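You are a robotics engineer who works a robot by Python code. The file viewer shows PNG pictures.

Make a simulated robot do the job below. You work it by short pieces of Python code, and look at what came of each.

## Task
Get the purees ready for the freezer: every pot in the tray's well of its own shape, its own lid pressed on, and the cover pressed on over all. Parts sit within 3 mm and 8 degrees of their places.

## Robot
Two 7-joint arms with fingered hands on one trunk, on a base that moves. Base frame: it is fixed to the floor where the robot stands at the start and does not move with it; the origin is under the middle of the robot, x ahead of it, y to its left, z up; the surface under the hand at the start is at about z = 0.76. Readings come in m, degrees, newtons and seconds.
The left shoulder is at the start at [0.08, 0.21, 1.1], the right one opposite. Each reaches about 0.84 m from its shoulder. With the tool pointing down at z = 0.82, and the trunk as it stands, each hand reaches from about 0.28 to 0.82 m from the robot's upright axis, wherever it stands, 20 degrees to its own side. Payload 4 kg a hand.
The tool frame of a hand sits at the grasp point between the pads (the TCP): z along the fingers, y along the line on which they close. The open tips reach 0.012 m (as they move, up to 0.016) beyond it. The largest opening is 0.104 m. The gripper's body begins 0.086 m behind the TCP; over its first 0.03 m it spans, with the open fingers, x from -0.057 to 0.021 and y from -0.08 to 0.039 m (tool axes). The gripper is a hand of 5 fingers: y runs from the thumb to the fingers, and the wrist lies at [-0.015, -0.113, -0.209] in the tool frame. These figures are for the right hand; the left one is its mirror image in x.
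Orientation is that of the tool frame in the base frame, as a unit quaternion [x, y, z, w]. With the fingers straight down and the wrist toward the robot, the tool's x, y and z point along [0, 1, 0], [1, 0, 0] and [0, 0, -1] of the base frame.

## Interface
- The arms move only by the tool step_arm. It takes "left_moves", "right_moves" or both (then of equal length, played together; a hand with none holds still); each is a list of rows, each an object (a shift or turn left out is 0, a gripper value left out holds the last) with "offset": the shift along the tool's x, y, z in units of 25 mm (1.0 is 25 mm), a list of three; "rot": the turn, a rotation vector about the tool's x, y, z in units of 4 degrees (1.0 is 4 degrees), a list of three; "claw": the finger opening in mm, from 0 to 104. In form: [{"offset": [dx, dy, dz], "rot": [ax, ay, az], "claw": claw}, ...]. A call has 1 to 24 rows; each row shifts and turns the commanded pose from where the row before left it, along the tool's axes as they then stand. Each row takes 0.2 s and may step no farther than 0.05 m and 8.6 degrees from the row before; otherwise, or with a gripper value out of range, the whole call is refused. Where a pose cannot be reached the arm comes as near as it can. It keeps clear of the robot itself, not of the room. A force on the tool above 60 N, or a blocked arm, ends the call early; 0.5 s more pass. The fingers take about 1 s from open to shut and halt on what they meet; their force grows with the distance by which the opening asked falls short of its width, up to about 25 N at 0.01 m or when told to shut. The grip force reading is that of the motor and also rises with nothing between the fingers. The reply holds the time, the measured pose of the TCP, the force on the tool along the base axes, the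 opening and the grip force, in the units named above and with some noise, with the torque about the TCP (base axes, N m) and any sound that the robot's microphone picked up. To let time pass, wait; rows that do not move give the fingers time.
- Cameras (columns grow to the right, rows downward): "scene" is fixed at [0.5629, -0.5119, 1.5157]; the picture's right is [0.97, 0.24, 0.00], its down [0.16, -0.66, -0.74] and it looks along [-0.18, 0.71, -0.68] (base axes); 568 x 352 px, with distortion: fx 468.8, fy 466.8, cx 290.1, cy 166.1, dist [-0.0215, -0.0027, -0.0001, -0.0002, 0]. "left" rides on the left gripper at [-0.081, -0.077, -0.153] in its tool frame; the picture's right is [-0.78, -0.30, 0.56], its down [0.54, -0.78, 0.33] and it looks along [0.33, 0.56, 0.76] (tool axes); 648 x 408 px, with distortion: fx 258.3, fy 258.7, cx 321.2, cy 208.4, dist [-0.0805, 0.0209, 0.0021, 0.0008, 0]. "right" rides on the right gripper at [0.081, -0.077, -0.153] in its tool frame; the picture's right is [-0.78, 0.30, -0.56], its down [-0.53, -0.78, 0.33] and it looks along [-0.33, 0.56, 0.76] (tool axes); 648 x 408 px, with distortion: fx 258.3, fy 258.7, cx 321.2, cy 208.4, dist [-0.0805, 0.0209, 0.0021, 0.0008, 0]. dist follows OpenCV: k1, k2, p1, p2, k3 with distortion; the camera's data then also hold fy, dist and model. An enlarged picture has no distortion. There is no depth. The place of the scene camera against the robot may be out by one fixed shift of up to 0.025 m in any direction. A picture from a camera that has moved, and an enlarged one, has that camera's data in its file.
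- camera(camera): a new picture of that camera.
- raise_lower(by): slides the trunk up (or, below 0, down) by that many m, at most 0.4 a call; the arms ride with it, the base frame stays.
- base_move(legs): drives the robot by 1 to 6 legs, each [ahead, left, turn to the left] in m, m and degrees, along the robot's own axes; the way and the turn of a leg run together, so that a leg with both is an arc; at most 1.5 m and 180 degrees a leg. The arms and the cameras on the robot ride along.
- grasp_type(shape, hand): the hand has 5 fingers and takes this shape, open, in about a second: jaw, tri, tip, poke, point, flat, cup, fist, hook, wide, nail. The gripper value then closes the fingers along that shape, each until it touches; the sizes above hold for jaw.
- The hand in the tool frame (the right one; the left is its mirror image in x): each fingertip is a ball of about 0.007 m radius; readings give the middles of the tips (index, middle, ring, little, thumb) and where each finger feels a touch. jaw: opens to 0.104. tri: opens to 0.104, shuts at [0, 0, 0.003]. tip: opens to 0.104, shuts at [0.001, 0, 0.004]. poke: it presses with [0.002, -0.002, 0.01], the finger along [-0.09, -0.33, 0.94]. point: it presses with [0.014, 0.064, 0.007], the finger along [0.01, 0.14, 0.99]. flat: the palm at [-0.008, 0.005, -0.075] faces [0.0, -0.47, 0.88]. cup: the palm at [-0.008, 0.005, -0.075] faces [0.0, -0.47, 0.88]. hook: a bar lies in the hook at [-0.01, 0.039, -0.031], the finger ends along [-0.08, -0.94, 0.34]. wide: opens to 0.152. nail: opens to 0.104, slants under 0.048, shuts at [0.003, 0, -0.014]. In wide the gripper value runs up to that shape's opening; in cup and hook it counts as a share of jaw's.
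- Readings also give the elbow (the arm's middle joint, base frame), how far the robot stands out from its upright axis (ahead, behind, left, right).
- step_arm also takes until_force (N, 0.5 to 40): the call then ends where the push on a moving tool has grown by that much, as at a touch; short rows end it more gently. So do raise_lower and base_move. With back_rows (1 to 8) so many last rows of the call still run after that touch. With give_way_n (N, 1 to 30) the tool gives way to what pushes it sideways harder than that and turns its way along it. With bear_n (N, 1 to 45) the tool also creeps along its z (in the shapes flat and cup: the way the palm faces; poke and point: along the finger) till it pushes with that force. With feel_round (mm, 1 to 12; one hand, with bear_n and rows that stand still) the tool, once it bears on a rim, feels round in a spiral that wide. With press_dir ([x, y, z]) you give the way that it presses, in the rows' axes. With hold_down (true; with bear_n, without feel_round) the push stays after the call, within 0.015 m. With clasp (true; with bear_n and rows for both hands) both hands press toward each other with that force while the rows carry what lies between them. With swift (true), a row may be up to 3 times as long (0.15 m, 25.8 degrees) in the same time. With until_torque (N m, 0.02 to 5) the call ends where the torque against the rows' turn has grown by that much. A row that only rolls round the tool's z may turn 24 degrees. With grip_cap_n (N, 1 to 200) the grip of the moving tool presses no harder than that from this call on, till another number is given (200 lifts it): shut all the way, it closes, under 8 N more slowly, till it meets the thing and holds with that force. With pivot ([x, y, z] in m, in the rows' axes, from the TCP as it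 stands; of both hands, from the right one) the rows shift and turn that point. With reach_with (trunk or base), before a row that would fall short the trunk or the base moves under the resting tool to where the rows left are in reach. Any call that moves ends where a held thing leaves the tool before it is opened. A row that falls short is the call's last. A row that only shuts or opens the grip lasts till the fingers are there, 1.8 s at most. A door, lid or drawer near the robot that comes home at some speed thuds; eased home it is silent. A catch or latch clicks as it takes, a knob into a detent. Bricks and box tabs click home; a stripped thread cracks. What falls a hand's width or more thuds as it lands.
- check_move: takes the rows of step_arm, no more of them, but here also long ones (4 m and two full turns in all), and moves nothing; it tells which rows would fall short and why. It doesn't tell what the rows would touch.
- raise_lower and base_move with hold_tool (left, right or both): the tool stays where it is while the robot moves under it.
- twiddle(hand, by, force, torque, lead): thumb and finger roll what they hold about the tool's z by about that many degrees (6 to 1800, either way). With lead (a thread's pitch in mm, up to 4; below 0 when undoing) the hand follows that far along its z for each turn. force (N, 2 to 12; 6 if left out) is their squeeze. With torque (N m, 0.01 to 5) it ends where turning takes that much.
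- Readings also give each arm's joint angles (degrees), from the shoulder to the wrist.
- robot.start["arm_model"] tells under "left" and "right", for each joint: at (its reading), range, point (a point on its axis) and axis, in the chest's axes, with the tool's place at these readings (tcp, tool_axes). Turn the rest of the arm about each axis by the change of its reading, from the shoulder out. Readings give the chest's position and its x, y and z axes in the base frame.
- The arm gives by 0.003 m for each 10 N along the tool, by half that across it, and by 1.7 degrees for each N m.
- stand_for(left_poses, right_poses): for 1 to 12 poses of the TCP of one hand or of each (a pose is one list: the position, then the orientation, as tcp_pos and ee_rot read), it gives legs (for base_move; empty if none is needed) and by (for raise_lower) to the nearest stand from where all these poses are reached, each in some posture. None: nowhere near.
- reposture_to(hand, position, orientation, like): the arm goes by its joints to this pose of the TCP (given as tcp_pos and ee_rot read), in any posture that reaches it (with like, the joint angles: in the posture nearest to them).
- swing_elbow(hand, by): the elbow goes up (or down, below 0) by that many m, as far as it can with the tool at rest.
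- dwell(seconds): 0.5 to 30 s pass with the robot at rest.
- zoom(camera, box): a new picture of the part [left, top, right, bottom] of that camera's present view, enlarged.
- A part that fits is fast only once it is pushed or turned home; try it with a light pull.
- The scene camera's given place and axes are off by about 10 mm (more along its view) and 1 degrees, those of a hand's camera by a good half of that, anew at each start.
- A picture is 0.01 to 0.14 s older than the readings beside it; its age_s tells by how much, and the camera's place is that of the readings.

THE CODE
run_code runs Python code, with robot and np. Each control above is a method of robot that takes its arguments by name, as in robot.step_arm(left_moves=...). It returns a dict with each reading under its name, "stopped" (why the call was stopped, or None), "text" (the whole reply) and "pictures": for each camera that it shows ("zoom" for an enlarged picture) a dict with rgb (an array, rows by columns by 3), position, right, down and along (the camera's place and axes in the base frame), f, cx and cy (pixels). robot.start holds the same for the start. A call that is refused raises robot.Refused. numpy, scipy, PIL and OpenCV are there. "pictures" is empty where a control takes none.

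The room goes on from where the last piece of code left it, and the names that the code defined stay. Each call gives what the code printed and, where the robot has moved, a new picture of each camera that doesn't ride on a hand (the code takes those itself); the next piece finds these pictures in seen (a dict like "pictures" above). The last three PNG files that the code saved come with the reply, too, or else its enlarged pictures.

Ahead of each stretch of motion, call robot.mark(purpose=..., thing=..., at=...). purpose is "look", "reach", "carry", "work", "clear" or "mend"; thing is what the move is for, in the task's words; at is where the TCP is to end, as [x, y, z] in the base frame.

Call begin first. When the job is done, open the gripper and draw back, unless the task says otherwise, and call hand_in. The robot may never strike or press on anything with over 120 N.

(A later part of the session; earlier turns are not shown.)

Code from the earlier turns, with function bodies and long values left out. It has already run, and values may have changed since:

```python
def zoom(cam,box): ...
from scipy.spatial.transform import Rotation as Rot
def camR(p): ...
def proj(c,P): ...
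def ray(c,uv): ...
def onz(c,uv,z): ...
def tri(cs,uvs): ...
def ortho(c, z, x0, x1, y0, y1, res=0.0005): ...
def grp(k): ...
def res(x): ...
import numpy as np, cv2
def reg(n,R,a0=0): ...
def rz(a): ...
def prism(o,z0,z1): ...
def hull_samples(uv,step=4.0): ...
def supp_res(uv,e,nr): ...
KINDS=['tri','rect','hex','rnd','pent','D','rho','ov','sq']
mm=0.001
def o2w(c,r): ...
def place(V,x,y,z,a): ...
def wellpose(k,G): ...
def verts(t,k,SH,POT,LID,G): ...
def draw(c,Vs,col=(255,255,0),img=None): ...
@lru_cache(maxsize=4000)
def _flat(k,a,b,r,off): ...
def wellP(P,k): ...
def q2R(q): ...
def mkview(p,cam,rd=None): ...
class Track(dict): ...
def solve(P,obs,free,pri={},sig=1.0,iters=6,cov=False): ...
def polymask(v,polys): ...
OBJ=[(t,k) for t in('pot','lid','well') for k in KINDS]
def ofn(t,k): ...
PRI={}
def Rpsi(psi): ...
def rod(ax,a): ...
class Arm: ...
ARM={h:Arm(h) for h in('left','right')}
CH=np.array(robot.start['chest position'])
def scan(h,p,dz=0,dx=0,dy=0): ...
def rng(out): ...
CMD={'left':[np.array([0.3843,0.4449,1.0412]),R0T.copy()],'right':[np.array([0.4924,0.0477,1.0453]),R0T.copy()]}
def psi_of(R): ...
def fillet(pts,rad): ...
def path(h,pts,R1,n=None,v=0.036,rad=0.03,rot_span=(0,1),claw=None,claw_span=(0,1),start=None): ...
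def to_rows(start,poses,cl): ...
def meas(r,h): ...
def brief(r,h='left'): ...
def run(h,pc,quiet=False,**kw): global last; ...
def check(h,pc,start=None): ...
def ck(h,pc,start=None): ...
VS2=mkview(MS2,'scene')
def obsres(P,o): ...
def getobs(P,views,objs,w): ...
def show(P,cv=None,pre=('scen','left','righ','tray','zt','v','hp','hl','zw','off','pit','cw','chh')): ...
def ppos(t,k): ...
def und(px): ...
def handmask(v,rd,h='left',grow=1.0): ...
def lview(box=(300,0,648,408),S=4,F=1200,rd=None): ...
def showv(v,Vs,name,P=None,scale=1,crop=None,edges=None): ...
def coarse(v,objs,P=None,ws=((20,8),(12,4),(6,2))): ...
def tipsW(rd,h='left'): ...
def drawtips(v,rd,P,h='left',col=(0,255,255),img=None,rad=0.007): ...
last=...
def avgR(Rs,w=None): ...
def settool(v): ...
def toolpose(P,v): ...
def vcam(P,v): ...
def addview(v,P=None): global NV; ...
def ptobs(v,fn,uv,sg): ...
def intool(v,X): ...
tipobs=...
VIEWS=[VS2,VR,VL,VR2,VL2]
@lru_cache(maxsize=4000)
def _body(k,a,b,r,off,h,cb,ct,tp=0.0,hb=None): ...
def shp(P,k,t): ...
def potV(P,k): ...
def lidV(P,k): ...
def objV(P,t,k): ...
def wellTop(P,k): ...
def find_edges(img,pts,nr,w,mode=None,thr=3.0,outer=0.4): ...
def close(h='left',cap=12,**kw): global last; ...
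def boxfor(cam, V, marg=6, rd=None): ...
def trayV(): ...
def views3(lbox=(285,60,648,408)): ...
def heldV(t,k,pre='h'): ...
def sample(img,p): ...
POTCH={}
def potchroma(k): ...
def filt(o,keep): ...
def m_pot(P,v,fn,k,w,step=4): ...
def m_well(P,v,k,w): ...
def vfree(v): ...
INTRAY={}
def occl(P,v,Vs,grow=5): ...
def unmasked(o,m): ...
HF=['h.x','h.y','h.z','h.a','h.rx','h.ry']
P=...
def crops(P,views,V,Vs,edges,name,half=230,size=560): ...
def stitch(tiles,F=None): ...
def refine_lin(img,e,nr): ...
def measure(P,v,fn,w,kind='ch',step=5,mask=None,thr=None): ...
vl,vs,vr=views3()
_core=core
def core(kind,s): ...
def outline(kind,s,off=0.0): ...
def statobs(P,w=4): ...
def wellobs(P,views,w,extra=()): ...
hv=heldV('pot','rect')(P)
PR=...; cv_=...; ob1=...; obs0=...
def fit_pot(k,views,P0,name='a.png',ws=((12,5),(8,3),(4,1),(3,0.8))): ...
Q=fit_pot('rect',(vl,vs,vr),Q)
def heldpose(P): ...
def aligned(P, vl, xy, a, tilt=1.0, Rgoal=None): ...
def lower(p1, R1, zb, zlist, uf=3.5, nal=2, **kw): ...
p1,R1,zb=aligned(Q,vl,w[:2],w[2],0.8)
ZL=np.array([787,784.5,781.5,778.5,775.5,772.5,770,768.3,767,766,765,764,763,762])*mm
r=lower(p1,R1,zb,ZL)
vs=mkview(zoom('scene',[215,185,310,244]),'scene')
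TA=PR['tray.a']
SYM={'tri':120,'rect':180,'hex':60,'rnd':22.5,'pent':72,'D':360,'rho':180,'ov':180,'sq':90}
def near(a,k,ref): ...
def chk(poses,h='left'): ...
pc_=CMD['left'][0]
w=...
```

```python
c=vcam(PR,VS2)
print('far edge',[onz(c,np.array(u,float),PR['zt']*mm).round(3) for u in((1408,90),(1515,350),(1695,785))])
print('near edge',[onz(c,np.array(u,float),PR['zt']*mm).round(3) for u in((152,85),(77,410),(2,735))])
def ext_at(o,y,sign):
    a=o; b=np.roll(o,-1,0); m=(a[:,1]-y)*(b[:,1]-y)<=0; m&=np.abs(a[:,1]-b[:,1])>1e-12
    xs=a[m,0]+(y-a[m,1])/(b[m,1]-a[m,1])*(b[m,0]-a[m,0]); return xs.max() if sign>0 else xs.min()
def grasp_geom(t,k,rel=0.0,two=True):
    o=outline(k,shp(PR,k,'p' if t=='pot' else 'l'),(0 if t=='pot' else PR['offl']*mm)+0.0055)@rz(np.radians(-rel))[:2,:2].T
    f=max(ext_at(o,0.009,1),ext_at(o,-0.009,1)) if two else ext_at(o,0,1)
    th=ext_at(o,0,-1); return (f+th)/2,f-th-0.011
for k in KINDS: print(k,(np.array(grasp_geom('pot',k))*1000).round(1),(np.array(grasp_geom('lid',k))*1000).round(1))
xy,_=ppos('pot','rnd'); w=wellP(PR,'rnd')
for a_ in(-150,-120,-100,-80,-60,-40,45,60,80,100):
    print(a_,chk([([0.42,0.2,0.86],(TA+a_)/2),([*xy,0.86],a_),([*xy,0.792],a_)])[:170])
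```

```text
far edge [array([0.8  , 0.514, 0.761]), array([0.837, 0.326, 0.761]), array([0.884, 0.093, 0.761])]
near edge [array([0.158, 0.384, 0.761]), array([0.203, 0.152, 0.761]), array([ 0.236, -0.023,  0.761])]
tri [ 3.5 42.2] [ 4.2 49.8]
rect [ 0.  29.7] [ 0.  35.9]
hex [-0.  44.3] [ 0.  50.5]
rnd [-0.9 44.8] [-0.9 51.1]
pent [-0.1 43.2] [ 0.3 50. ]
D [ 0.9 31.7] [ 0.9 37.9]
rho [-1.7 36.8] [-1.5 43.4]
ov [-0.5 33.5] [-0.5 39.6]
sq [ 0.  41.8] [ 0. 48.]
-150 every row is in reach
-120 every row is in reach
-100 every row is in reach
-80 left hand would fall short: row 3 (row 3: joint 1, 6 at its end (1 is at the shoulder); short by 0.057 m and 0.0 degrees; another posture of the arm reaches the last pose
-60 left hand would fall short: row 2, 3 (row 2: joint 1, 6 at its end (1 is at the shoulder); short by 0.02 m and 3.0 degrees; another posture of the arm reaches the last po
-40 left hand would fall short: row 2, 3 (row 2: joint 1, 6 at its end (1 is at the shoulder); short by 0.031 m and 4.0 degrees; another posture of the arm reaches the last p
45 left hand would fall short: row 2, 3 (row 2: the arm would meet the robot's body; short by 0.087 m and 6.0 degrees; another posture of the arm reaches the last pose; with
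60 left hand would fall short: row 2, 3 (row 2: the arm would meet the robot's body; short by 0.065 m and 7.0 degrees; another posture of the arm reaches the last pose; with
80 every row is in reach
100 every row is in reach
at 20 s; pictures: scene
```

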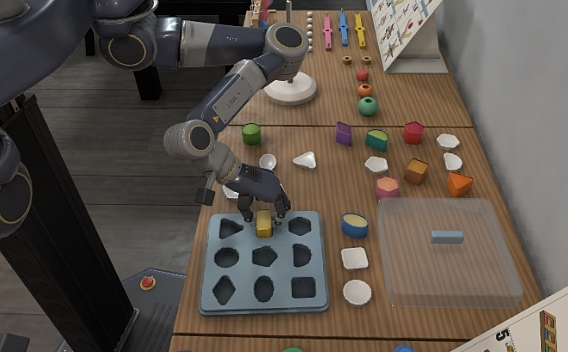

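```python
NAME={'tri':'triangular','rect':'rectangular','hex':'hexagonal','rnd':'round','pent':'pentagonal','D':'half-round','rho':'diamond','ov':'oval','sq':'square'}
ZTRAV=0.856
def dirv(a): return np.array([np.cos(np.radians(a)),np.sin(np.radians(a))])
def release(thing,width,up=0.03):
    global last
    p=CMD['left'][0]
    robot.mark(purpose='clear',thing=thing,at=[p[0],p[1],p[2]+up])
    r=robot.step_arm(left_moves=[{'claw':float(width)}]); last=r; brief(r); return r
def reach(t,k,psi,rel=0.0,zg=None,extra=16,via=(),ztr=None,two=True,dry=False,rot_span=(0.1,0.8)):
    xy,a_=ppos(t,k); yc,wd=grasp_geom(t,k,rel,two); g=xy+dirv(psi)*(yc+0.0005)
    zg=zg or PR['zt']*mm+0.031; ztr=ztr or ZTRAV; p0=CMD['left'][0]
    pts=[[p0[0],p0[1],ztr]]+[list(v) for v in via]+[[g[0],g[1],ztr],[g[0],g[1],zg]]
    L=np.linalg.norm(np.diff(np.array([p0]+pts),axis=0),axis=1); s0=0.045/L.sum()
    pc=path('left',pts,Rpsi(psi),v=0.036,rad=0.035,rot_span=(s0,1-0.06/L.sum()),claw=wd*1000+extra,claw_span=(s0+0.05,1))
    t_=ck('left',pc); print(len(pc[0]),t_)
    if dry or not t_.startswith('every'): return None
    robot.mark(purpose='reach',thing=NAME[k]+' '+t,at=[g[0],g[1],zg])
    r=run('left',pc); print('elbow',r['left_elbow'],r['left_joint angles']); return r
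def pregrasp(t,k,name='a.png'):
    # where the standing thing lies in the tool frame, from the hand camera
    v=lview((275,185,440,335),5,1400); P=dict(PR); addview(v,P); fn=ofn(t,k)
    for ww,sg in((24,10),(12,5),(6,2),(4,1)):
        o=m_pot(P,v,fn,k,ww) if t=='pot' else measure(P,v,fn,ww)
        i=v['id']; pri=dict(PRI); pri.update({f'v{i}.t0':(0,3),f'v{i}.t1':(0,3),f'v{i}.t2':(0,1.5)})
        P=solve(P,[o],vfree(v),pri,sg,4)
    p,R=toolpose(P,v); xy,a_=ppos(t,k)
    rel=R.T@(np.r_[xy,PR['zt']*mm]-p); print('in tool frame',(rel*1000).round(1),'tool-CMD',((p-CMD['left'][0])*1000).round(1),'n',len(o['e']),np.median(np.abs(obsres(P,o))).round(2))
    vs=mkview(zoom('scene',sbox(np.r_[xy,0.79])),'scene')
    crops(P,(v,vs),fn(P),[fn(P)],[o],name,size=700)
    return p
def sbox(X,wd=95):
    b=boxfor('scene',np.atleast_2d(X),0); cx_,cy_=(b[0]+b[2])/2,(b[1]+b[3])/2; h=wd*352/568
    return [int(cx_-wd/2),int(cy_-h/2),int(cx_+wd/2),int(cy_+h/2)]
release('rectangular pot',38)
xy,a_=ppos('pot','tri')
r=reach('pot','tri',a_)
pg=pregrasp('pot','tri')
```

```text
t=21.1 left p=[365.5  67.4 795.6] psi=16.51 dp=[ 0.2  0.3 -0.5] dR=[ 0.27  0.35 -0.24] F=[0.2, 0.6, 0.0] T=[0.0, 0.03, -0.03] w=0.0371 gf=0.1 stopped=None ['left_mean force: [-0.08, -0.17, 0.84]', 'right_mean force: [-0.03, -0.05, 0.02]', "left joints allow a turn about the tool's z of: [70.0, -50.0]"]
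18 every row is in reach
t=25.0 left p=[757.8 272.7 790.7] psi=14.70 dp=[ 1.9  1.8 -1.1] dR=[-0.02  0.16  0.23] F=[-0.3, -0.7, 0.6] T=[0.0, 0.0, -0.02] w=0.0572 gf=0.0 stopped=None ["left joints allow a turn about the tool's z of: [30.0, -30.0]"]
elbow [0.3525, 0.3242, 1.0512] [18.7, 78.8, -89.6, 27.1, 65.5, -47.2, 32.3]
in tool frame [-1.9 -5.3 29. ] tool-CMD [ 0.9  2.2 -2.1] n 141 0.79
at 25 s; pictures: scene, a.png
```

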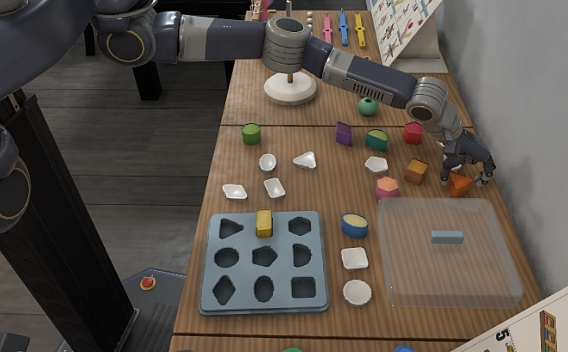

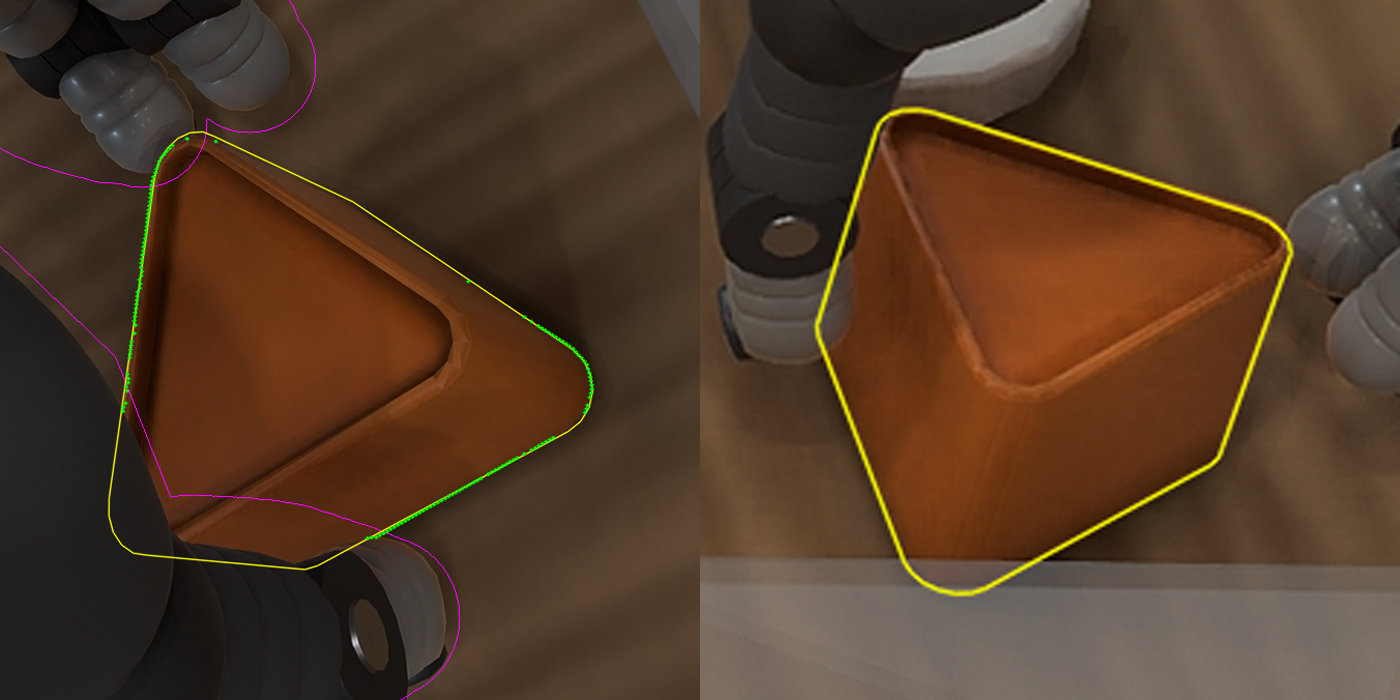

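```python
def bias(p): return np.array([0.005*(p[0]-0.38),0.007*p[1],-0.0045*(p[0]-0.38)])
_to_rows=to_rows
def to_rows(start,poses,cl):
    return _to_rows((start[0]-bias(start[0]),start[1]),[(p-bias(p),R) for p,R in poses],cl)
def grip(t,k,psi,ptool,rel=0.0,zg=None,cap=12,two=True,tol=0.001):
    global last
    xy,a_=ppos(t,k); yc,wd=grasp_geom(t,k,rel,two); g=np.r_[xy+dirv(psi)*(yc+0.0005),zg or PR['zt']*mm+0.031]
    CMD['left'][0]=ptool.copy(); R=CMD['left'][1]
    if np.linalg.norm(g-ptool)>tol: pc=([(g,R),(g,R)],[wd*1000+8,0])
    else: pc=([(ptool.copy(),R)],[0])
    r=run('left',pc,grip_cap_n=cap); print(r['left_fingertips']); return r
r=grip('pot','tri',a_,pg)
vg=lview((275,185,440,335),5,1400); vs=mkview(zoom('scene',sbox(np.r_[xy,0.79])),'scene')
crops(PR,(vg,vs),objV(PR,'pot','tri'),[objV(PR,'pot','tri')],[],'a.png',size=700)
```

```text
t=26.5 left p=[755.3 268.8 793.1] psi=14.70 dp=[-0.6 -2.1  1.3] dR=[0.07 0.09 0.23] F=[-0.5, -0.3, -0.9] T=[-0.01, 0.01, 0.04] w=0.0387 gf=12.1 stopped=None ['left_touch: [[-0.0045, 0.022, 0.0033], [0.0066, 0.0235, 0.0042], -, -, [-0.0006, -0.021, 0.0039]]', "left joints allow a turn about the tool's z of: [30.0, -30.0]"]
[[-0.0085, 0.0252, 0.0038], [0.0095, 0.0289, 0.0034], [0.0253, -0.0064, -0.0569], [0.0363, -0.0084, -0.0629], [-0.0002, -0.0258, 0.003]]
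at 26 s; pictures: scene, a.png
```

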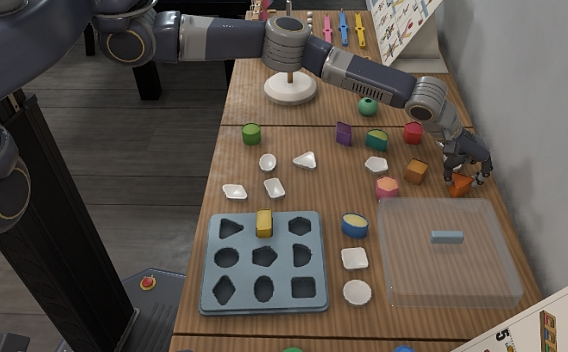

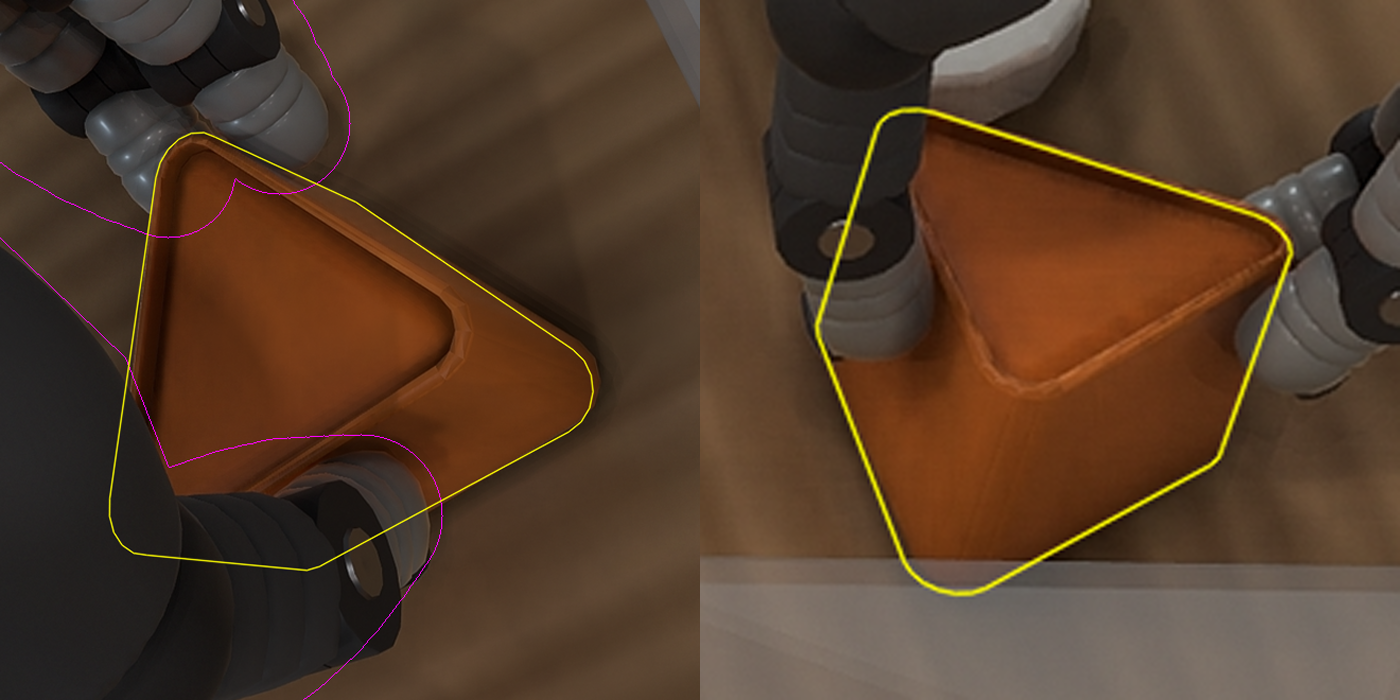

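```python
PR['zf']=765.3; PRI['zf']=(765.3,0.7)
def seated(k):
    # from now on the pot counts as standing in its well
    w=wellP(PR,k); INTRAY[k]=True; PR[f'pot.{k}.x']=w[0]*1000; PR[f'pot.{k}.y']=w[1]*1000; PR[f'pot.{k}.a']=w[2]
    PRI[f'pot.{k}.x']=(w[0]*1000,0.7); PRI[f'pot.{k}.y']=(w[1]*1000,0.7); PRI[f'pot.{k}.a']=(w[2],2.0)
_objV=objV
def objV(P,t,k):
    if t=='pot' and k in INTRAY:
        V=_body(k,*shp(P,k,'p'),0.0,(P['hp']-16)*mm,0.0001,P['ctp']*mm)
        return place(V,P[f'pot.{k}.x']*mm,P[f'pot.{k}.y']*mm,(P['zf']+16)*mm,P[f'pot.{k}.a'])
    return _objV(P,t,k)
def m_inpot(P,v,k,w):
    fn=ofn('pot',k); o=m_pot(P,v,fn,k,w)
    if o is None: return None
    V=fn(P); uv=proj(vcam(P,v),V); top=V[:,2]>V[:,2].mean()
    return filt(o,(o['n']@uv[top].T).max(1)>(o['n']@uv[~top].T).max(1)-0.7)
def landmarks(P,views,w,extra=()):
    ob=[]
    for v in views:
        m=occl(P,v,list(extra),8)
        if v.get('mask') is not None: m=m|v['mask']
        mp=m|occl(P,v,[objV(P,'pot',k) for k in INTRAY],4)
        for k in KINDS:
            o=unmasked(m_inpot(P,v,k,w),m) if k in INTRAY else unmasked(m_well(P,v,k,w),mp)
            if o: o['name']=(v['cam'],k); ob.append(o)
    return ob
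def carry(t,k,psi,zb,off=None,ztr=None,via=(),target=None,hg=0.031):
    # zb: height of the held thing's base at the stop; off: its middle in the tool frame (x,y)
    w=wellP(PR,k) if target is None else target; p0=CMD['left'][0]; ztr=ztr or ZTRAV
    R=Rpsi(psi); g=np.r_[w[:2],zb+hg]-R@np.r_[off,0]
    pts=[[p0[0],p0[1],ztr]]+[list(v) for v in via]+[[g[0],g[1],ztr],g]
    L=np.linalg.norm(np.diff(np.array([p0]+pts),axis=0),axis=1).sum()
    pc=path('left',pts,R,v=0.032,rad=0.035,rot_span=(0.045/L,1-0.035/L))
    t_=ck('left',pc); print(len(pc[0]),t_)
    if not t_.startswith('every'): return None
    robot.mark(purpose='carry',thing=NAME[k]+' '+t,at=[g[0],g[1],g[2]-0.02])
    r=run('left',pc); print('elbow',r['left_elbow'],r['left_joint angles']); return r
LASTR=None
def hover_pot(k,off,a,hg=0.031):
    global LASTR
    vl,vs,vr=views3(); P=dict(PR); addview(vl,P); addview(vr,P)
    p,R=CMD['left']; c0=p+R@np.r_[off,hg]
    P.update({'h.x':c0[0]*1000,'h.y':c0[1]*1000,'h.z':c0[2]*1000,'h.a':a,'h.rx':0.,'h.ry':0.})
    hv=heldV('pot',k)(P); pri=dict(PRI)
    for n in('tray.x','tray.y','tray.a'): pri[n]=(PR[n],0.5)
    potf=[f'pot.{j}.{c}' for j in INTRAY for c in 'xya']
    for ww,sg in((16,6),(8,3),(4,1),(4,0.8)):
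        ob=landmarks(P,(vl,vs,vr),ww,[hv])
        P=solve(P,ob,vfree(vl)+vfree(vr)+(['tray.x','tray.y','tray.a']+potf if ww<5 else []),pri,sg,4)
    print('tray shift',[round(P[n]-PR[n],2) for n in('tray.x','tray.y','tray.a')],'landmark res',[(c,len([o for o in ob if o['v']['cam']==c]),np.median(np.abs(np.concatenate([obsres(P,o) for o in ob if o['v']['cam']==c]))).round(2)) for c in('left','scene','right')])
    pt,Rt_=toolpose(P,vl); print('tool-CMD',((pt-p)*1000).round(1),np.degrees(Rot.from_matrix(Rt_@R.T).as_rotvec()).round(2))
    for j,c in enumerate('xyz'): P['h.'+c]+=(pt-p)[j]*1000
    P=fit_pot(k,(vl,vs,vr),P,ws=((18,8),(12,5),(8,3),(4,1),(3,0.8)))
    w=wellP(P,k); print('well',(w[:2]*1000).round(2),round(w[2],2),'held-well',(np.array([P['h.x'],P['h.y']])-w[:2]*1000).round(2),round(P['h.a']-w[2],2))
    return P,vl,vs,vr
def keep(P):
    for k in PR:
        if k.startswith(('tray.','pot.','lid.')): PR[k]=P[k]
seated('rect')
yc,_=grasp_geom('pot','tri'); off=np.array([0,-yc-0.0005])
r=carry('pot','tri',TA,0.789,off)
Q,vl,vs,vr=hover_pot('tri',off,TA)
```

```text
21 every row is in reach
t=31.2 left p=[300.2  50.2 820.2] psi=14.70 dp=[1.5 0.3 0.2] dR=[0.07 0.09 0.05] F=[0.2, 0.8, 0.4] T=[-0.02, -0.02, 0.0] w=0.0369 gf=12.3 stopped=None ['left_touch: [[-0.005, 0.0219, 0.0033], [0.0062, 0.024, 0.0032], -, -, [0.0008, -0.0199, 0.0032]]', "left joints allow a turn about the tool's z of: [50.0, -40.0]"]
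elbow [0.376, 0.252, 1.1194] [4.0, 92.1, -112.6, 130.5, 54.7, -101.8, 144.4]
tray shift [np.float64(-0.04), np.float64(-0.04), np.float64(0.06)] landmark res [('left', 9, np.float64(0.2)), ('scene', 9, np.float64(0.21)), ('right', 9, np.float64(0.12))]
tool-CMD [ 0.8 -0.1  0.1] [0.06 0.16 0.11]
h.x=296.58±0.17 h.y=50.33±0.27 h.z=787.87±0.16 h.a=16.07±0.29 h.rx=0.64±0.46 h.ry=0.74±0.34
[('left', 74, 318, 0.53), ('scene', 110, 140, 0.27), ('right', 75, 209, 0.27)]
well [294.7   48.75] 14.71 held-well [1.87 1.58] 1.36
at 31 s; pictures: scene, a.png
```

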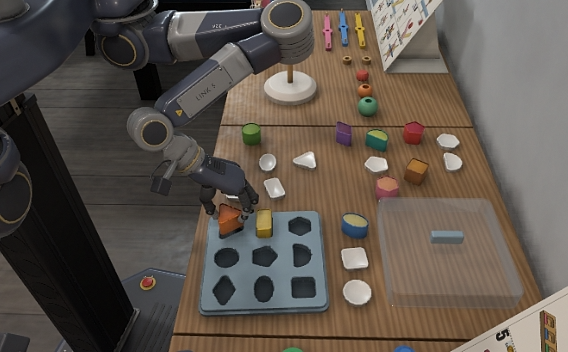

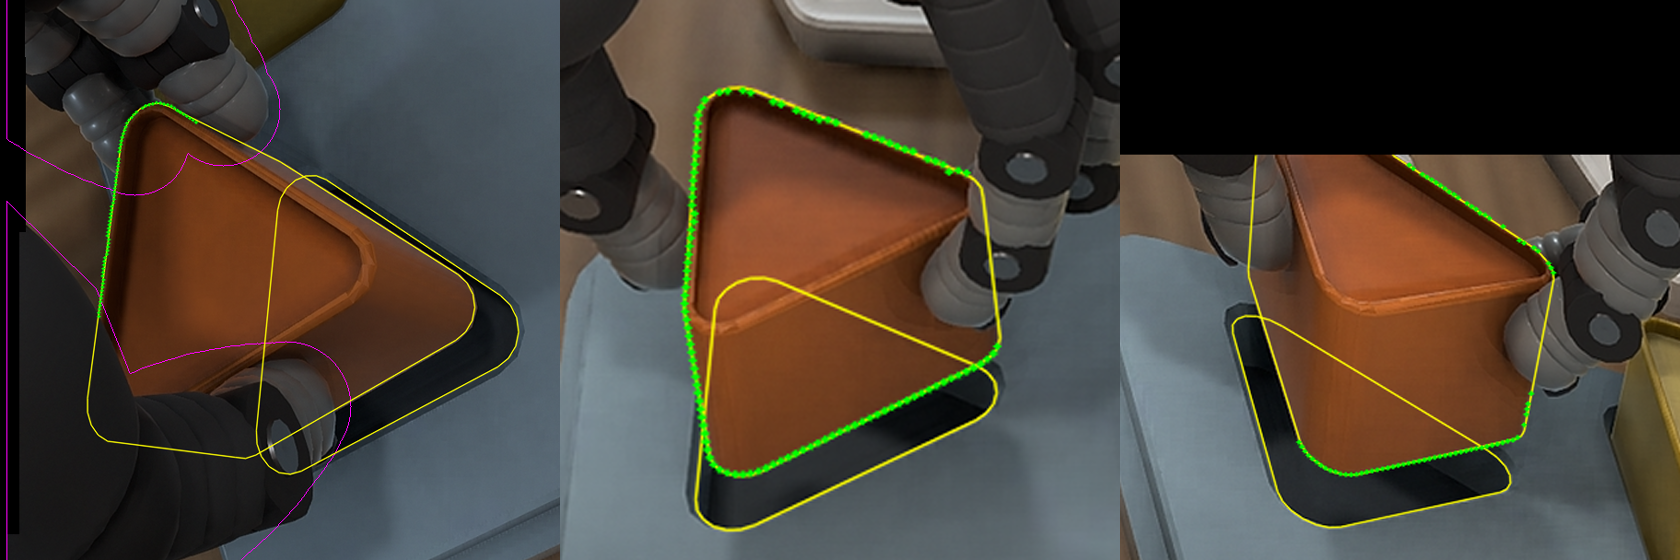

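```python
def m_pot(P,v,fn,k,w,step=4):
    o=measure(P,v,fn,w,'ch',step,mask=np.zeros(v['lum'].shape,bool))
    if o is None: return None
    ci=sample(v['ch'],o['e']-2.5*o['n'])[:,:2]-500; co=sample(v['ch'],o['e']+4*o['n'])[:,:2]-500
    u=POTCH[k]/np.linalg.norm(POTCH[k]); L=np.linalg.norm(POTCH[k])
    return filt(o,(ci@u>0.13*L)&(co@u<ci@u-0.2*L)&(co@u<0.6*L))
Q=fit_pot('tri',(vl,vs,vr),Q,ws=((4,1),(3,0.8)))
ZL=np.array([786.5,784,781,778,775,772,769.5,767.8,766.6,765.6,764.6,763.6,762.6])*mm
def insert(k,Q,vl,a=None):
    w=wellP(Q,k); p1,R1,zb=aligned(Q,vl,w[:2],w[2] if a is None else a,0.8)
    r=lower(p1,R1,zb,ZL,uf=3.0); keep(Q)
    vs=mkview(zoom('scene',sbox(np.r_[w[:2],0.79])),'scene'); showv(vs,[],'b.png',scale=1.6); return r
r=insert('tri',Q,vl)
```

```text
h.x=296.23±0.05 h.y=49.88±0.09 h.z=788.05±0.11 h.a=16.72±0.15 h.rx=0.04±0.25 h.ry=1.69±0.18
[('left', 194, 318, 0.36), ('scene', 115, 140, 0.28), ('right', 113, 209, 0.35)]
t=34.1 left p=[298.1  50.  797.2] psi=12.92 dp=[0. 0. 0.] dR=[-0.09  0.03  0.27] F=[0.8, -0.5, 1.9] T=[-0.01, 0.02, 0.02] w=0.0373 gf=12.2 stopped=stopped in row 12 (left hand): the force on the tool changed by as much as was asked; the commanded pose now lies on the row's line, as far along as the tool got ['left_touch: [[-0.0052, 0.0212, 0.0036], [0.0067, 0.0241, 0.0034], -, -, [-0.0002, -0.0214, 0.0034]]', "left joints allow a turn about the tool's z of: [60.0, -40.0]", "stopped in row 12 (left hand): the force on the tool changed by as much as was asked; the commanded pose now lies on the row's line, as far along as the tool got"]
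base of held thing at z = 765.1
at 34 s; pictures: scene, a.png, b.png
```

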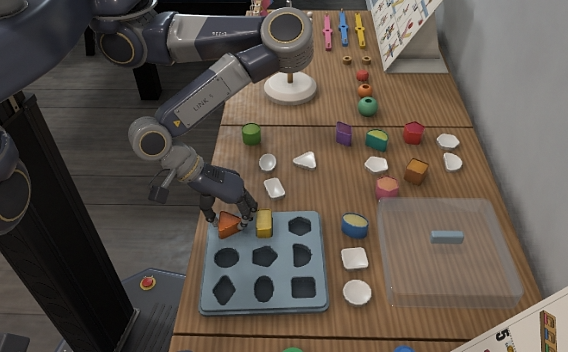

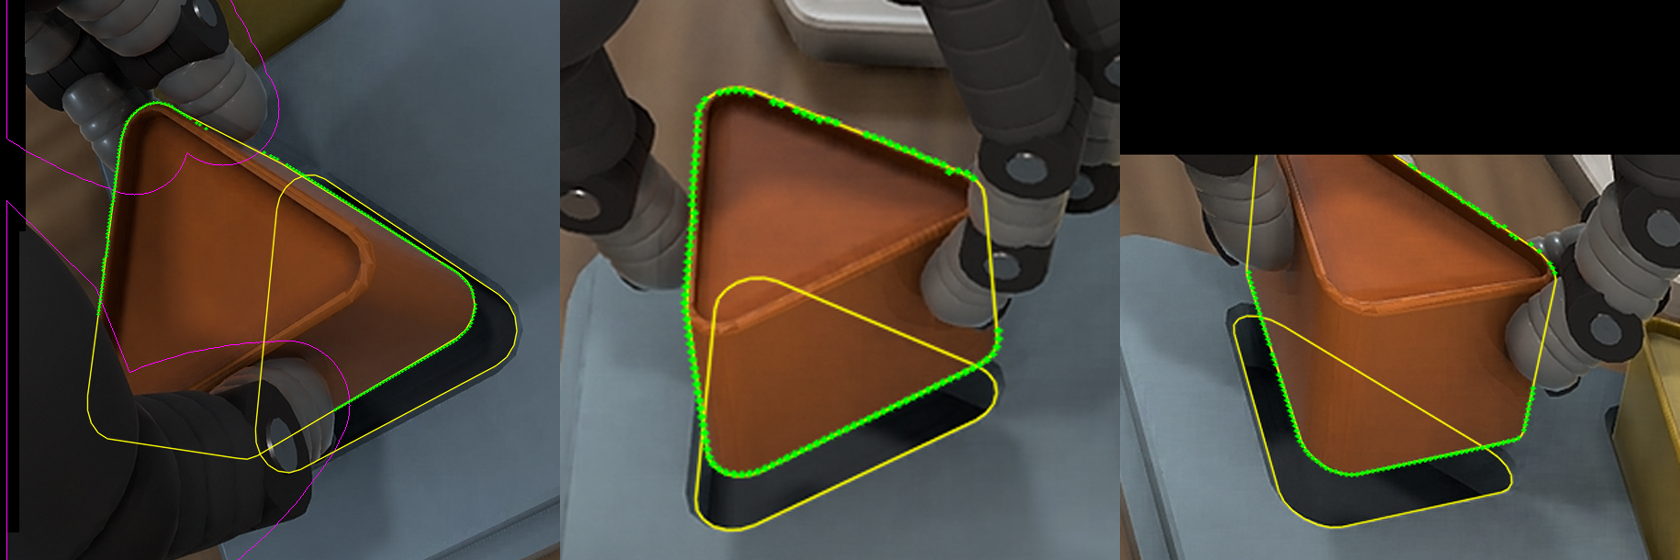

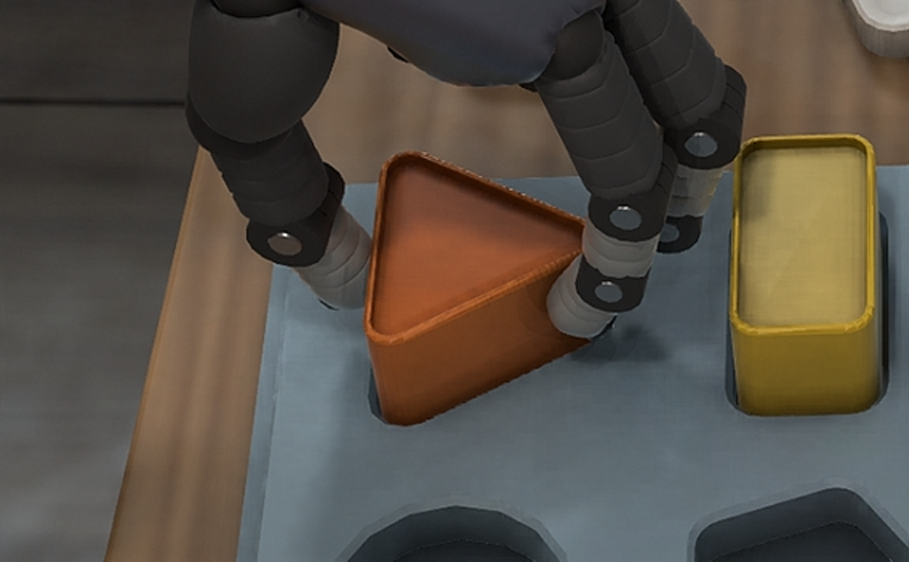

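```python
release('triangular pot',49); seated('tri')
for psi in (85.1,107.6,-94.9,-117.4):
    for via in ((),([0.40,0.22,0.856],)):
        print(psi,via); reach('pot','rnd',psi,dry=True,via=via)
reach('pot','rho',ppos('pot','rho')[1],dry=True)
```

```text
t=35.4 left p=[297.9  50.  796.7] psi=12.92 dp=[-0.2  0.  -0.5] dR=[-0.25  0.01  0.27] F=[-0.4, -0.5, 0.4] T=[-0.03, 0.03, 0.03] w=0.0487 gf=0.0 stopped=None ['left_mean force: [-0.05, -0.27, 0.56]', 'right_mean force: [0.14, -0.06, -0.18]', "left joints allow a turn about the tool's z of: [60.0, -40.0]"]
85.1 ()
16 left hand would fall short: row 9, 10, 11 (row 9: the arm would meet the robot's body; short by 0.029 m and 7.0 degrees; another posture of the arm reaches the last pose; with reach_with the robot looks for a place from which the 
85.1 ([0.4, 0.22, 0.856],)
16 every row is in reach
107.6 ()
20 left hand would fall short: row 11 (row 11: joint 6, 7 at its end (1 is at the shoulder); short by 0.01 m and 4.0 degrees; another posture of the arm reaches the last pose; with reach_with the robot looks for a place from which th
107.6 ([0.4, 0.22, 0.856],)
19 every row is in reach
-94.9 ()
22 left hand would fall short: row 6, 7, 8, 9, 10, 11, 12, 13, 14, 15, 16, 17, 18 (row 6: the arm would meet the robot's body; short by 0.016 m and 6.0 degrees; another posture of the arm reaches the last pose; with reach_with the ro
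-94.9 ([0.4, 0.22, 0.856],)
21 left hand would fall short: row 10, 18, 19, 20 (row 10: the arm would meet the robot's body; short by 0.026 m and 7.0 degrees; another posture of the arm reaches the last pose; with reach_with the robot looks for a place from whic
-117.4 ()
Traceback (most recent call last):
  File "code36", line 5, in <module>
    print(psi,via); reach('pot','rnd',psi,dry=True,via=via)
                    ~~~~~^^^^^^^^^^^^^^^^^^^^^^^^^^^^^^^^^^
  File "code32", line 16, in reach
    t_=ck('left',pc); print(len(pc[0]),t_)
  File "code12", line 3, in ck
    t=check(h,pc,start)['text'].split('\n'); return t[0][:230]
      ~~~~~^^^^^^^^^^^^
  File "code11", line 60, in check
    rows=to_rows(start or CMD[h],*pc); return robot.check_move(**{h+'_moves':rows})
                                              ~~~~~~~~~~~~~~~~^^^^^^^^^^^^^^^^^^^^^
Refused: the rows must be a list of 1 to 24 entries
at 35 s; pictures: scene
```

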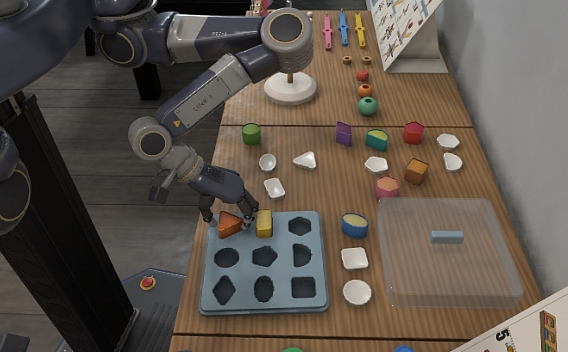

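```python
aL=ARM['left']
def postures(p,psi,n=60,h='left'):
    a=ARM[h]; rs=np.random.RandomState(1); out=[]
    for i in range(n):
        q0=rs.uniform(a.rng[:,0],a.rng[:,1]); q,e=a.ik(np.array(p)-CH,Rpsi(psi),q0,40,marg=0)
        if e<1e-3:
            el=a.fk(q)[2][3]+CH
            if not any(np.abs(q-o[0]).max()<15 for o in out): out.append((q,el))
    for q,el in sorted(out,key=lambda o:o[1][1]): print(q.round(0),el.round(2))
postures([0.254,0.348,0.792],85.1)
def trace(pc,q0,h='left'):
    a=ARM[h]; q=np.array(q0,float)
    for p,R in pc[0]:
        q,e=a.ik(p-CH,R,q,25,marg=0); P=a.fk(q)[2]+CH; print(p.round(3),round(psi_of(R)),q.round(0),'el',P[3].round(2),round(e,4))
p0=CMD['left'][0]
pc=path('left',[[p0[0],p0[1],0.856],[0.40,0.22,0.856],[0.254,0.348,0.856],[0.254,0.348,0.792]],Rpsi(85.1),rad=0.035,rot_span=(0.1,0.87)); trace(pc,last['left_joint angles'])
```

```text
[-61.  80. 122. 137. -61. -40.   3.] [ 0.21 -0.06  1.06]
[-47.  98. 131. 137. 133.  21. 157.] [ 0.27 -0.02  1.16]
[ -82.   45.  116.  137.  122.   75. -153.] [ 0.09 -0.01  0.89]
[-85.  41. 117. 137. -57. -78.  29.] [0.08 0.   0.88]
[ 90. -35. -62. 137. -55. -84.  33.] [0.06 0.03 0.86]
[-35. 110. 141. 137.  -2. -13. -77.] [0.3  0.04 1.22]
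[  87.  -33.  -61.  137.  126.   86. -145.] [0.05 0.04 0.85]
[-31. 113. 144. 137.  15. -14. -96.] [0.3  0.06 1.23]
[ -27.  115.  147.  137. -152.   15.   69.] [0.31 0.08 1.24]
[  54.  -16.  -39.  137.  -45. -102.   48.] [0.01 0.14 0.82]
[  17.  -12.   -7.  137.  141.  109. -124.] [0.   0.19 0.81]
[  12.  -12.   -2.  137.  -38. -109.   56.] [0.   0.19 0.81]
[   2.  -12.    7.  137.  143.  111. -122.] [-0.    0.2   0.81]
[ -13.  -13.   21.  137.  -35. -113.   61.] [-0.    0.22  0.81]
[ -17.  -13.   24.  137.  146.  113. -118.] [-0.    0.23  0.81]
[  65.  101. -133.  137. -127.   89.  -15.] [0.19 0.48 1.17]
[  73.   91. -127.  137.   47.  -99.  157.] [0.15 0.5  1.12]
[0.298 0.05  0.807] 13 [   3.   90. -116.  130.   49. -102.  145.] el [0.38 0.24 1.11] 0.0
[0.298 0.051 0.829] 13 [   4.   94. -112.  132.   55. -102.  144.] el [0.38 0.25 1.13] 0.0
[0.309 0.069 0.854] 16 [   9.  100. -107.  134.   62. -101.  143.] el [0.37 0.27 1.16] 0.0
[0.327 0.099 0.856] 23 [  17.  101. -107.  134.   62.  -99.  142.] el [0.36 0.31 1.17] 0.0
[0.345 0.129 0.856] 30 [  24.  101. -107.  133.   62.  -98.  141.] el [0.34 0.35 1.17] 0.0
[0.363 0.159 0.856] 37 [  31.  101. -107.  131.   62.  -98.  138.] el [0.32 0.38 1.17] 0.0
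[0.381 0.189 0.856] 44 [  37.  101. -106.  128.   62.  -97.  136.] el [0.3  0.4  1.16] 0.0
[0.388 0.222 0.856] 51 [  44.  101. -106.  126.   62.  -97.  135.] el [0.28 0.43 1.16] 0.0
[0.367 0.249 0.856] 58 [  49.  101. -106.  129.   64.  -99.  140.] el [0.26 0.44 1.17] 0.0
[0.34  0.272 0.856] 65 [  53.  102. -107.  133.   66. -100.  145.] el [0.24 0.45 1.17] 0.0
[0.314 0.295 0.856] 72 [  59.  103. -108.  136.   67. -101.  150.] el [0.21 0.47 1.17] 0.0
[0.288 0.318 0.856] 79 [  65.  103. -108.  139.   68. -101.  152.] el [0.18 0.48 1.17] 0.0
[0.262 0.341 0.849] 85 [  73.  102. -111.  141.   65. -101.  154.] el [0.15 0.49 1.17] 0.0
[0.254 0.348 0.819] 85 [  75.   94. -119.  140.   53. -101.  154.] el [0.14 0.5  1.13] 0.0
[0.254 0.348 0.799] 85 [  76.   88. -123.  138.   46. -103.  153.] el [0.13 0.51 1.1 ] 0.0
[0.254 0.348 0.792] 85 [  77.   85. -124.  137.   43. -104.  152.] el [0.13 0.51 1.09] 0.0
at 35 s; pictures: none, as the robot has not moved
```

```python
psi=near(ppos('pot','rnd')[1],'rnd',85)
r=reach('pot','rnd',psi,via=([0.39,0.22,0.856],))
pg=pregrasp('pot','rnd')
```

```text
16 every row is in reach
t=39.2 left p=[254.6 344.7 789.4] psi=84.96 dp=[ 0.3 -2.6 -2.4] dR=[ 0.01  0.23 -0.18] F=[0.3, 0.0, -1.0] T=[0.0, 0.02, 0.0] w=0.0595 gf=0.1 stopped=None ["left joints allow a turn about the tool's z of: [30.0, -30.0]"]
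elbow [0.1518, 0.4991, 1.1173] [72.6, 92.4, -125.2, 138.3, 49.3, -99.7, 157.7]
in tool frame [-1.4  3.5 29.4] tool-CMD [-1.6 -3.  -1.6] n 266 0.17
at 39 s; pictures: scene, a.png
```

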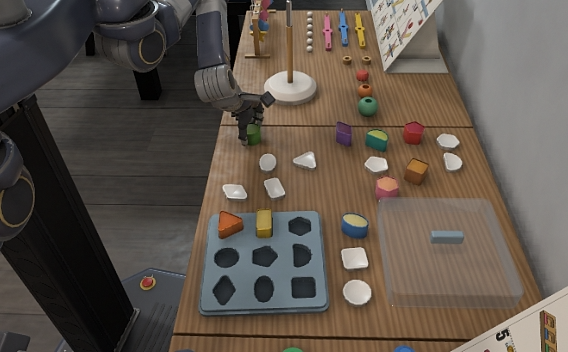

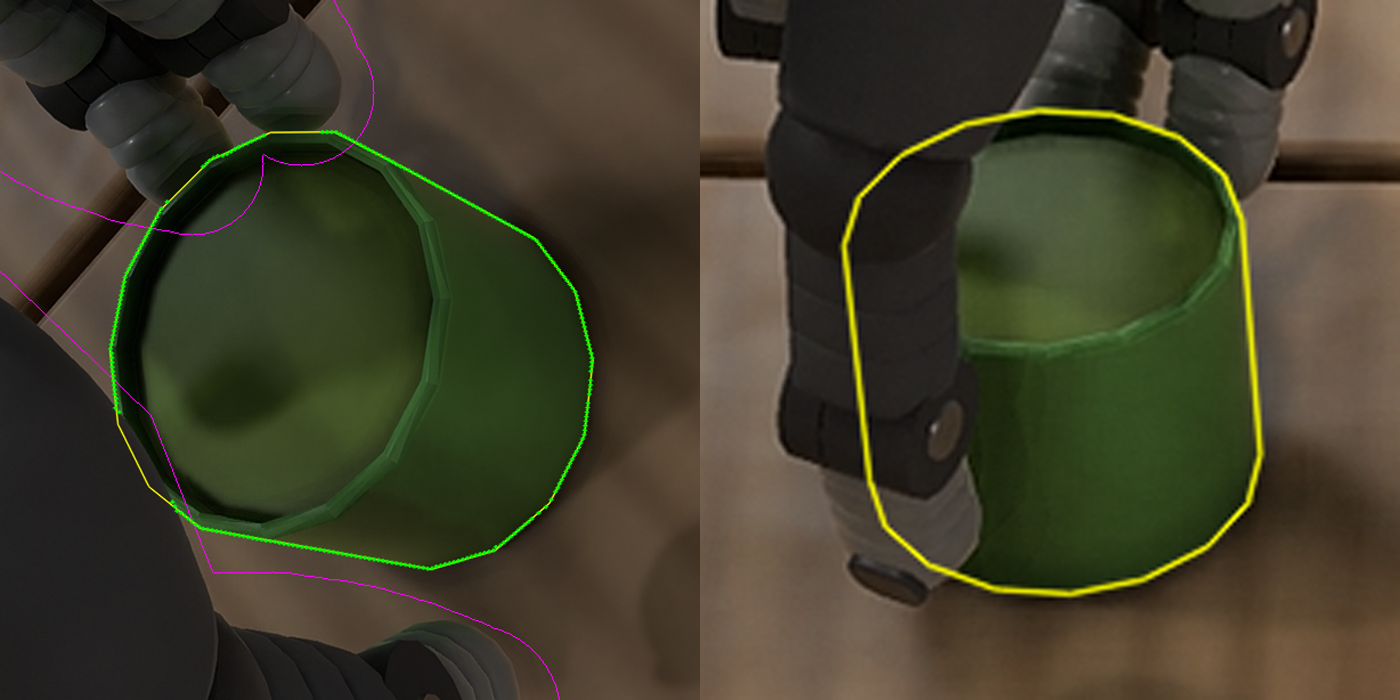

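```python
def bias(p): return np.array([0.005*(p[0]-0.38),0.002*p[1]+0.003*(p[0]-0.38),-0.004*(p[0]-0.38)-0.004*p[1]])
r=grip('pot','rnd',psi,pg)
yc,_=grasp_geom('pot','rnd'); off=np.array([0,-yc-0.0005])
ok=isinstance(r.get('left_touch'),(list,str)) ; print(r.get('left_touch'))
if r['left_gripper_width']>0.036:
    psi2=TA+22.5
    r=carry('pot','rnd',psi2,0.789,off,via=([0.39,0.20,0.856],))
    if r is None:
        psi2=TA; r=carry('pot','rnd',psi2,0.789,off,via=([0.39,0.20,0.856],))
    if r is not None: Q,vl,vs,vr=hover_pot('rnd',off,TA)
```

```text
t=41.5 left p=[255.8 348.7 793.4] psi=84.96 dp=[1.5 1.4 1.6] dR=[ 0.    0.11 -0.18] F=[-0.3, 0.8, 3.4] T=[0.0, -0.02, -0.05] w=0.0397 gf=12.3 stopped=None ['left_touch: [[-0.0083, 0.0218, 0.004], [0.0079, 0.0229, 0.0042], -, -, [0.0012, -0.0216, 0.0036]]', "left joints allow a turn about the tool's z of: [20.0, -30.0]"]
[[-0.0094, 0.027, 0.004], [0.0086, 0.0274, 0.004], [0.0246, -0.0058, -0.0649], [0.0373, -0.0072, -0.0699], [-0.0004, -0.0271, 0.0028]]
[[-0.0083, 0.0218, 0.004], [0.0079, 0.0229, 0.0042], None, None, [0.0012, -0.0216, 0.0036]]
19 every row is in reach
t=46.5 left p=[315.3 -22.1 818.8] psi=37.18 dp=[ 2.6 -1.  -1.2] dR=[-0.15  0.2   0.03] F=[0.1, -0.4, -0.2] T=[0.04, -0.01, 0.02] w=0.0388 gf=12.0 stopped=None ['left_touch: [[-0.0083, 0.0225, 0.0034], [0.0092, 0.023, 0.0044], -, -, [-0.0003, -0.0224, 0.0026]]', "left joints allow a turn about the tool's z of: [80.0, -20.0]"]
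elbow [0.3673, 0.1473, 1.1631] [-16.1, 100.2, -114.2, 107.4, 79.6, -98.5, 160.1]
tray shift [np.float64(0.02), np.float64(-0.0), np.float64(-0.02)] landmark res [('left', 7, np.float64(0.15)), ('scene', 9, np.float64(0.2)), ('right', 9, np.float64(0.13))]
tool-CMD [ 1.1 -0.2 -0.5] [-0.23  0.04  0.08]
h.x=313.90±0.06 h.y=-19.95±0.15 h.z=786.86±0.16 h.a=19.62±0.63 h.rx=-0.17±0.39 h.ry=0.09±0.16
[('left', 195, 292, 0.72), ('scene', 114, 139, 0.5), ('right', 148, 193, 0.46)]
well [313.02 -20.84] 14.69 held-well [0.88 0.89] 4.93
at 46 s; pictures: scene, a.png
```

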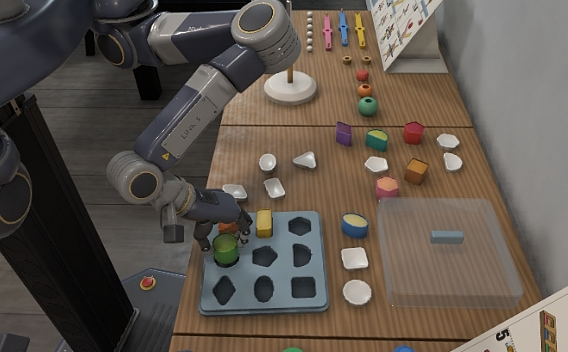

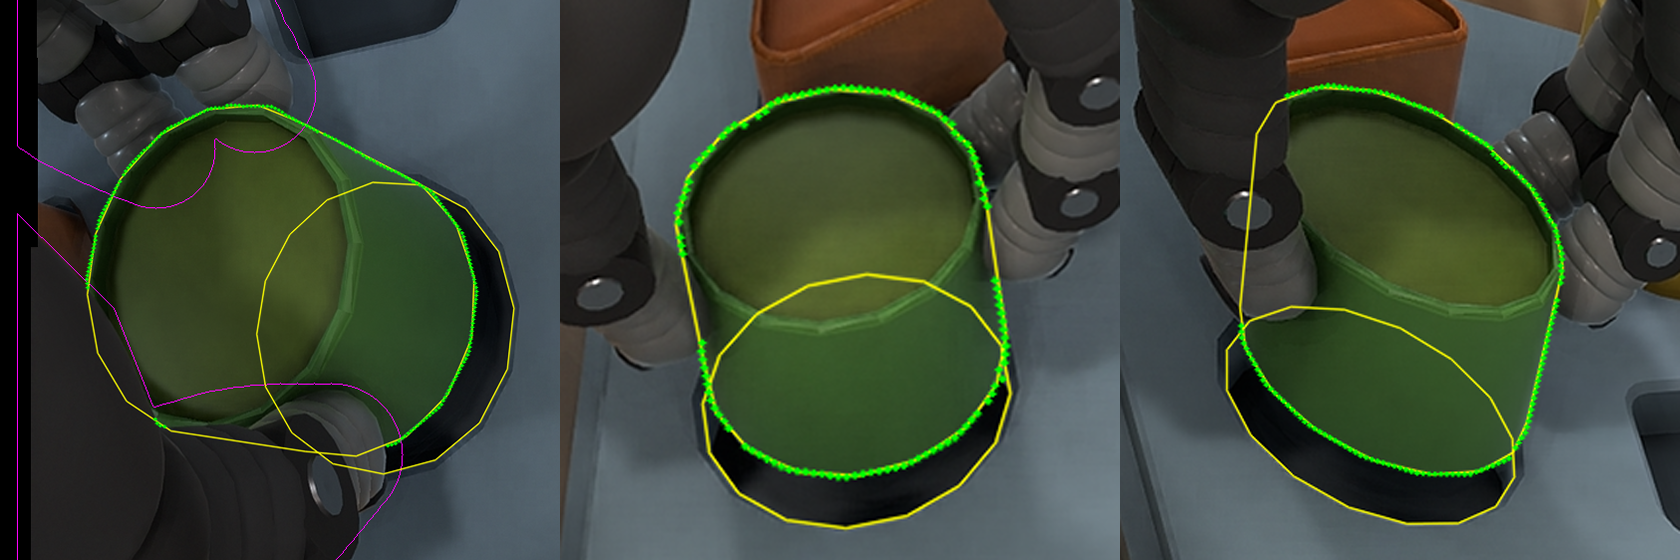

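```python
def yawscan(Q,views,t,k,mfun,angs):
    out=[]; fn=heldV(t,k)
    for a0 in angs:
        P=dict(Q); P['h.a']=a0
        for it in range(2):
            oh=[o for o in[mfun(P,v,fn,k,4) for v in views] if o]
            P=solve(P,oh,[f for f in HF if f!='h.a'],{'h.rx':(0,3),'h.ry':(0,3)},1,3)
        r_=np.concatenate([obsres(P,o) for o in oh]); out.append((np.mean(np.minimum(np.abs(r_),2)),a0,P))
    print([(round(o[1],1),round(float(o[0]),2)) for o in out]); return min(out,key=lambda o:o[0])[2]
Q=yawscan(Q,(vl,vs,vr),'pot','rnd',m_pot,np.arange(4,27,2.))
Q=fit_pot('rnd',(vl,vs,vr),Q,ws=((4,1),(3,0.8)))
```

```text
[(np.float64(4.0), 1.09), (np.float64(6.0), 1.03), (np.float64(8.0), 0.92), (np.float64(10.0), 0.8), (np.float64(12.0), 0.62), (np.float64(14.0), 0.48), (np.float64(16.0), 0.55), (np.float64(18.0), 0.71), (np.float64(20.0), 0.86), (np.float64(22.0), 1.0), (np.float64(24.0), 1.06), (np.float64(26.0), 1.1)]
h.x=313.90±0.05 h.y=-20.02±0.14 h.z=786.96±0.15 h.a=17.50±0.56 h.rx=-0.11±0.35 h.ry=0.18±0.15
[('left', 200, 292, 0.43), ('scene', 115, 139, 0.4), ('right', 143, 193, 0.22)]
at 46 s; pictures: a.png
```

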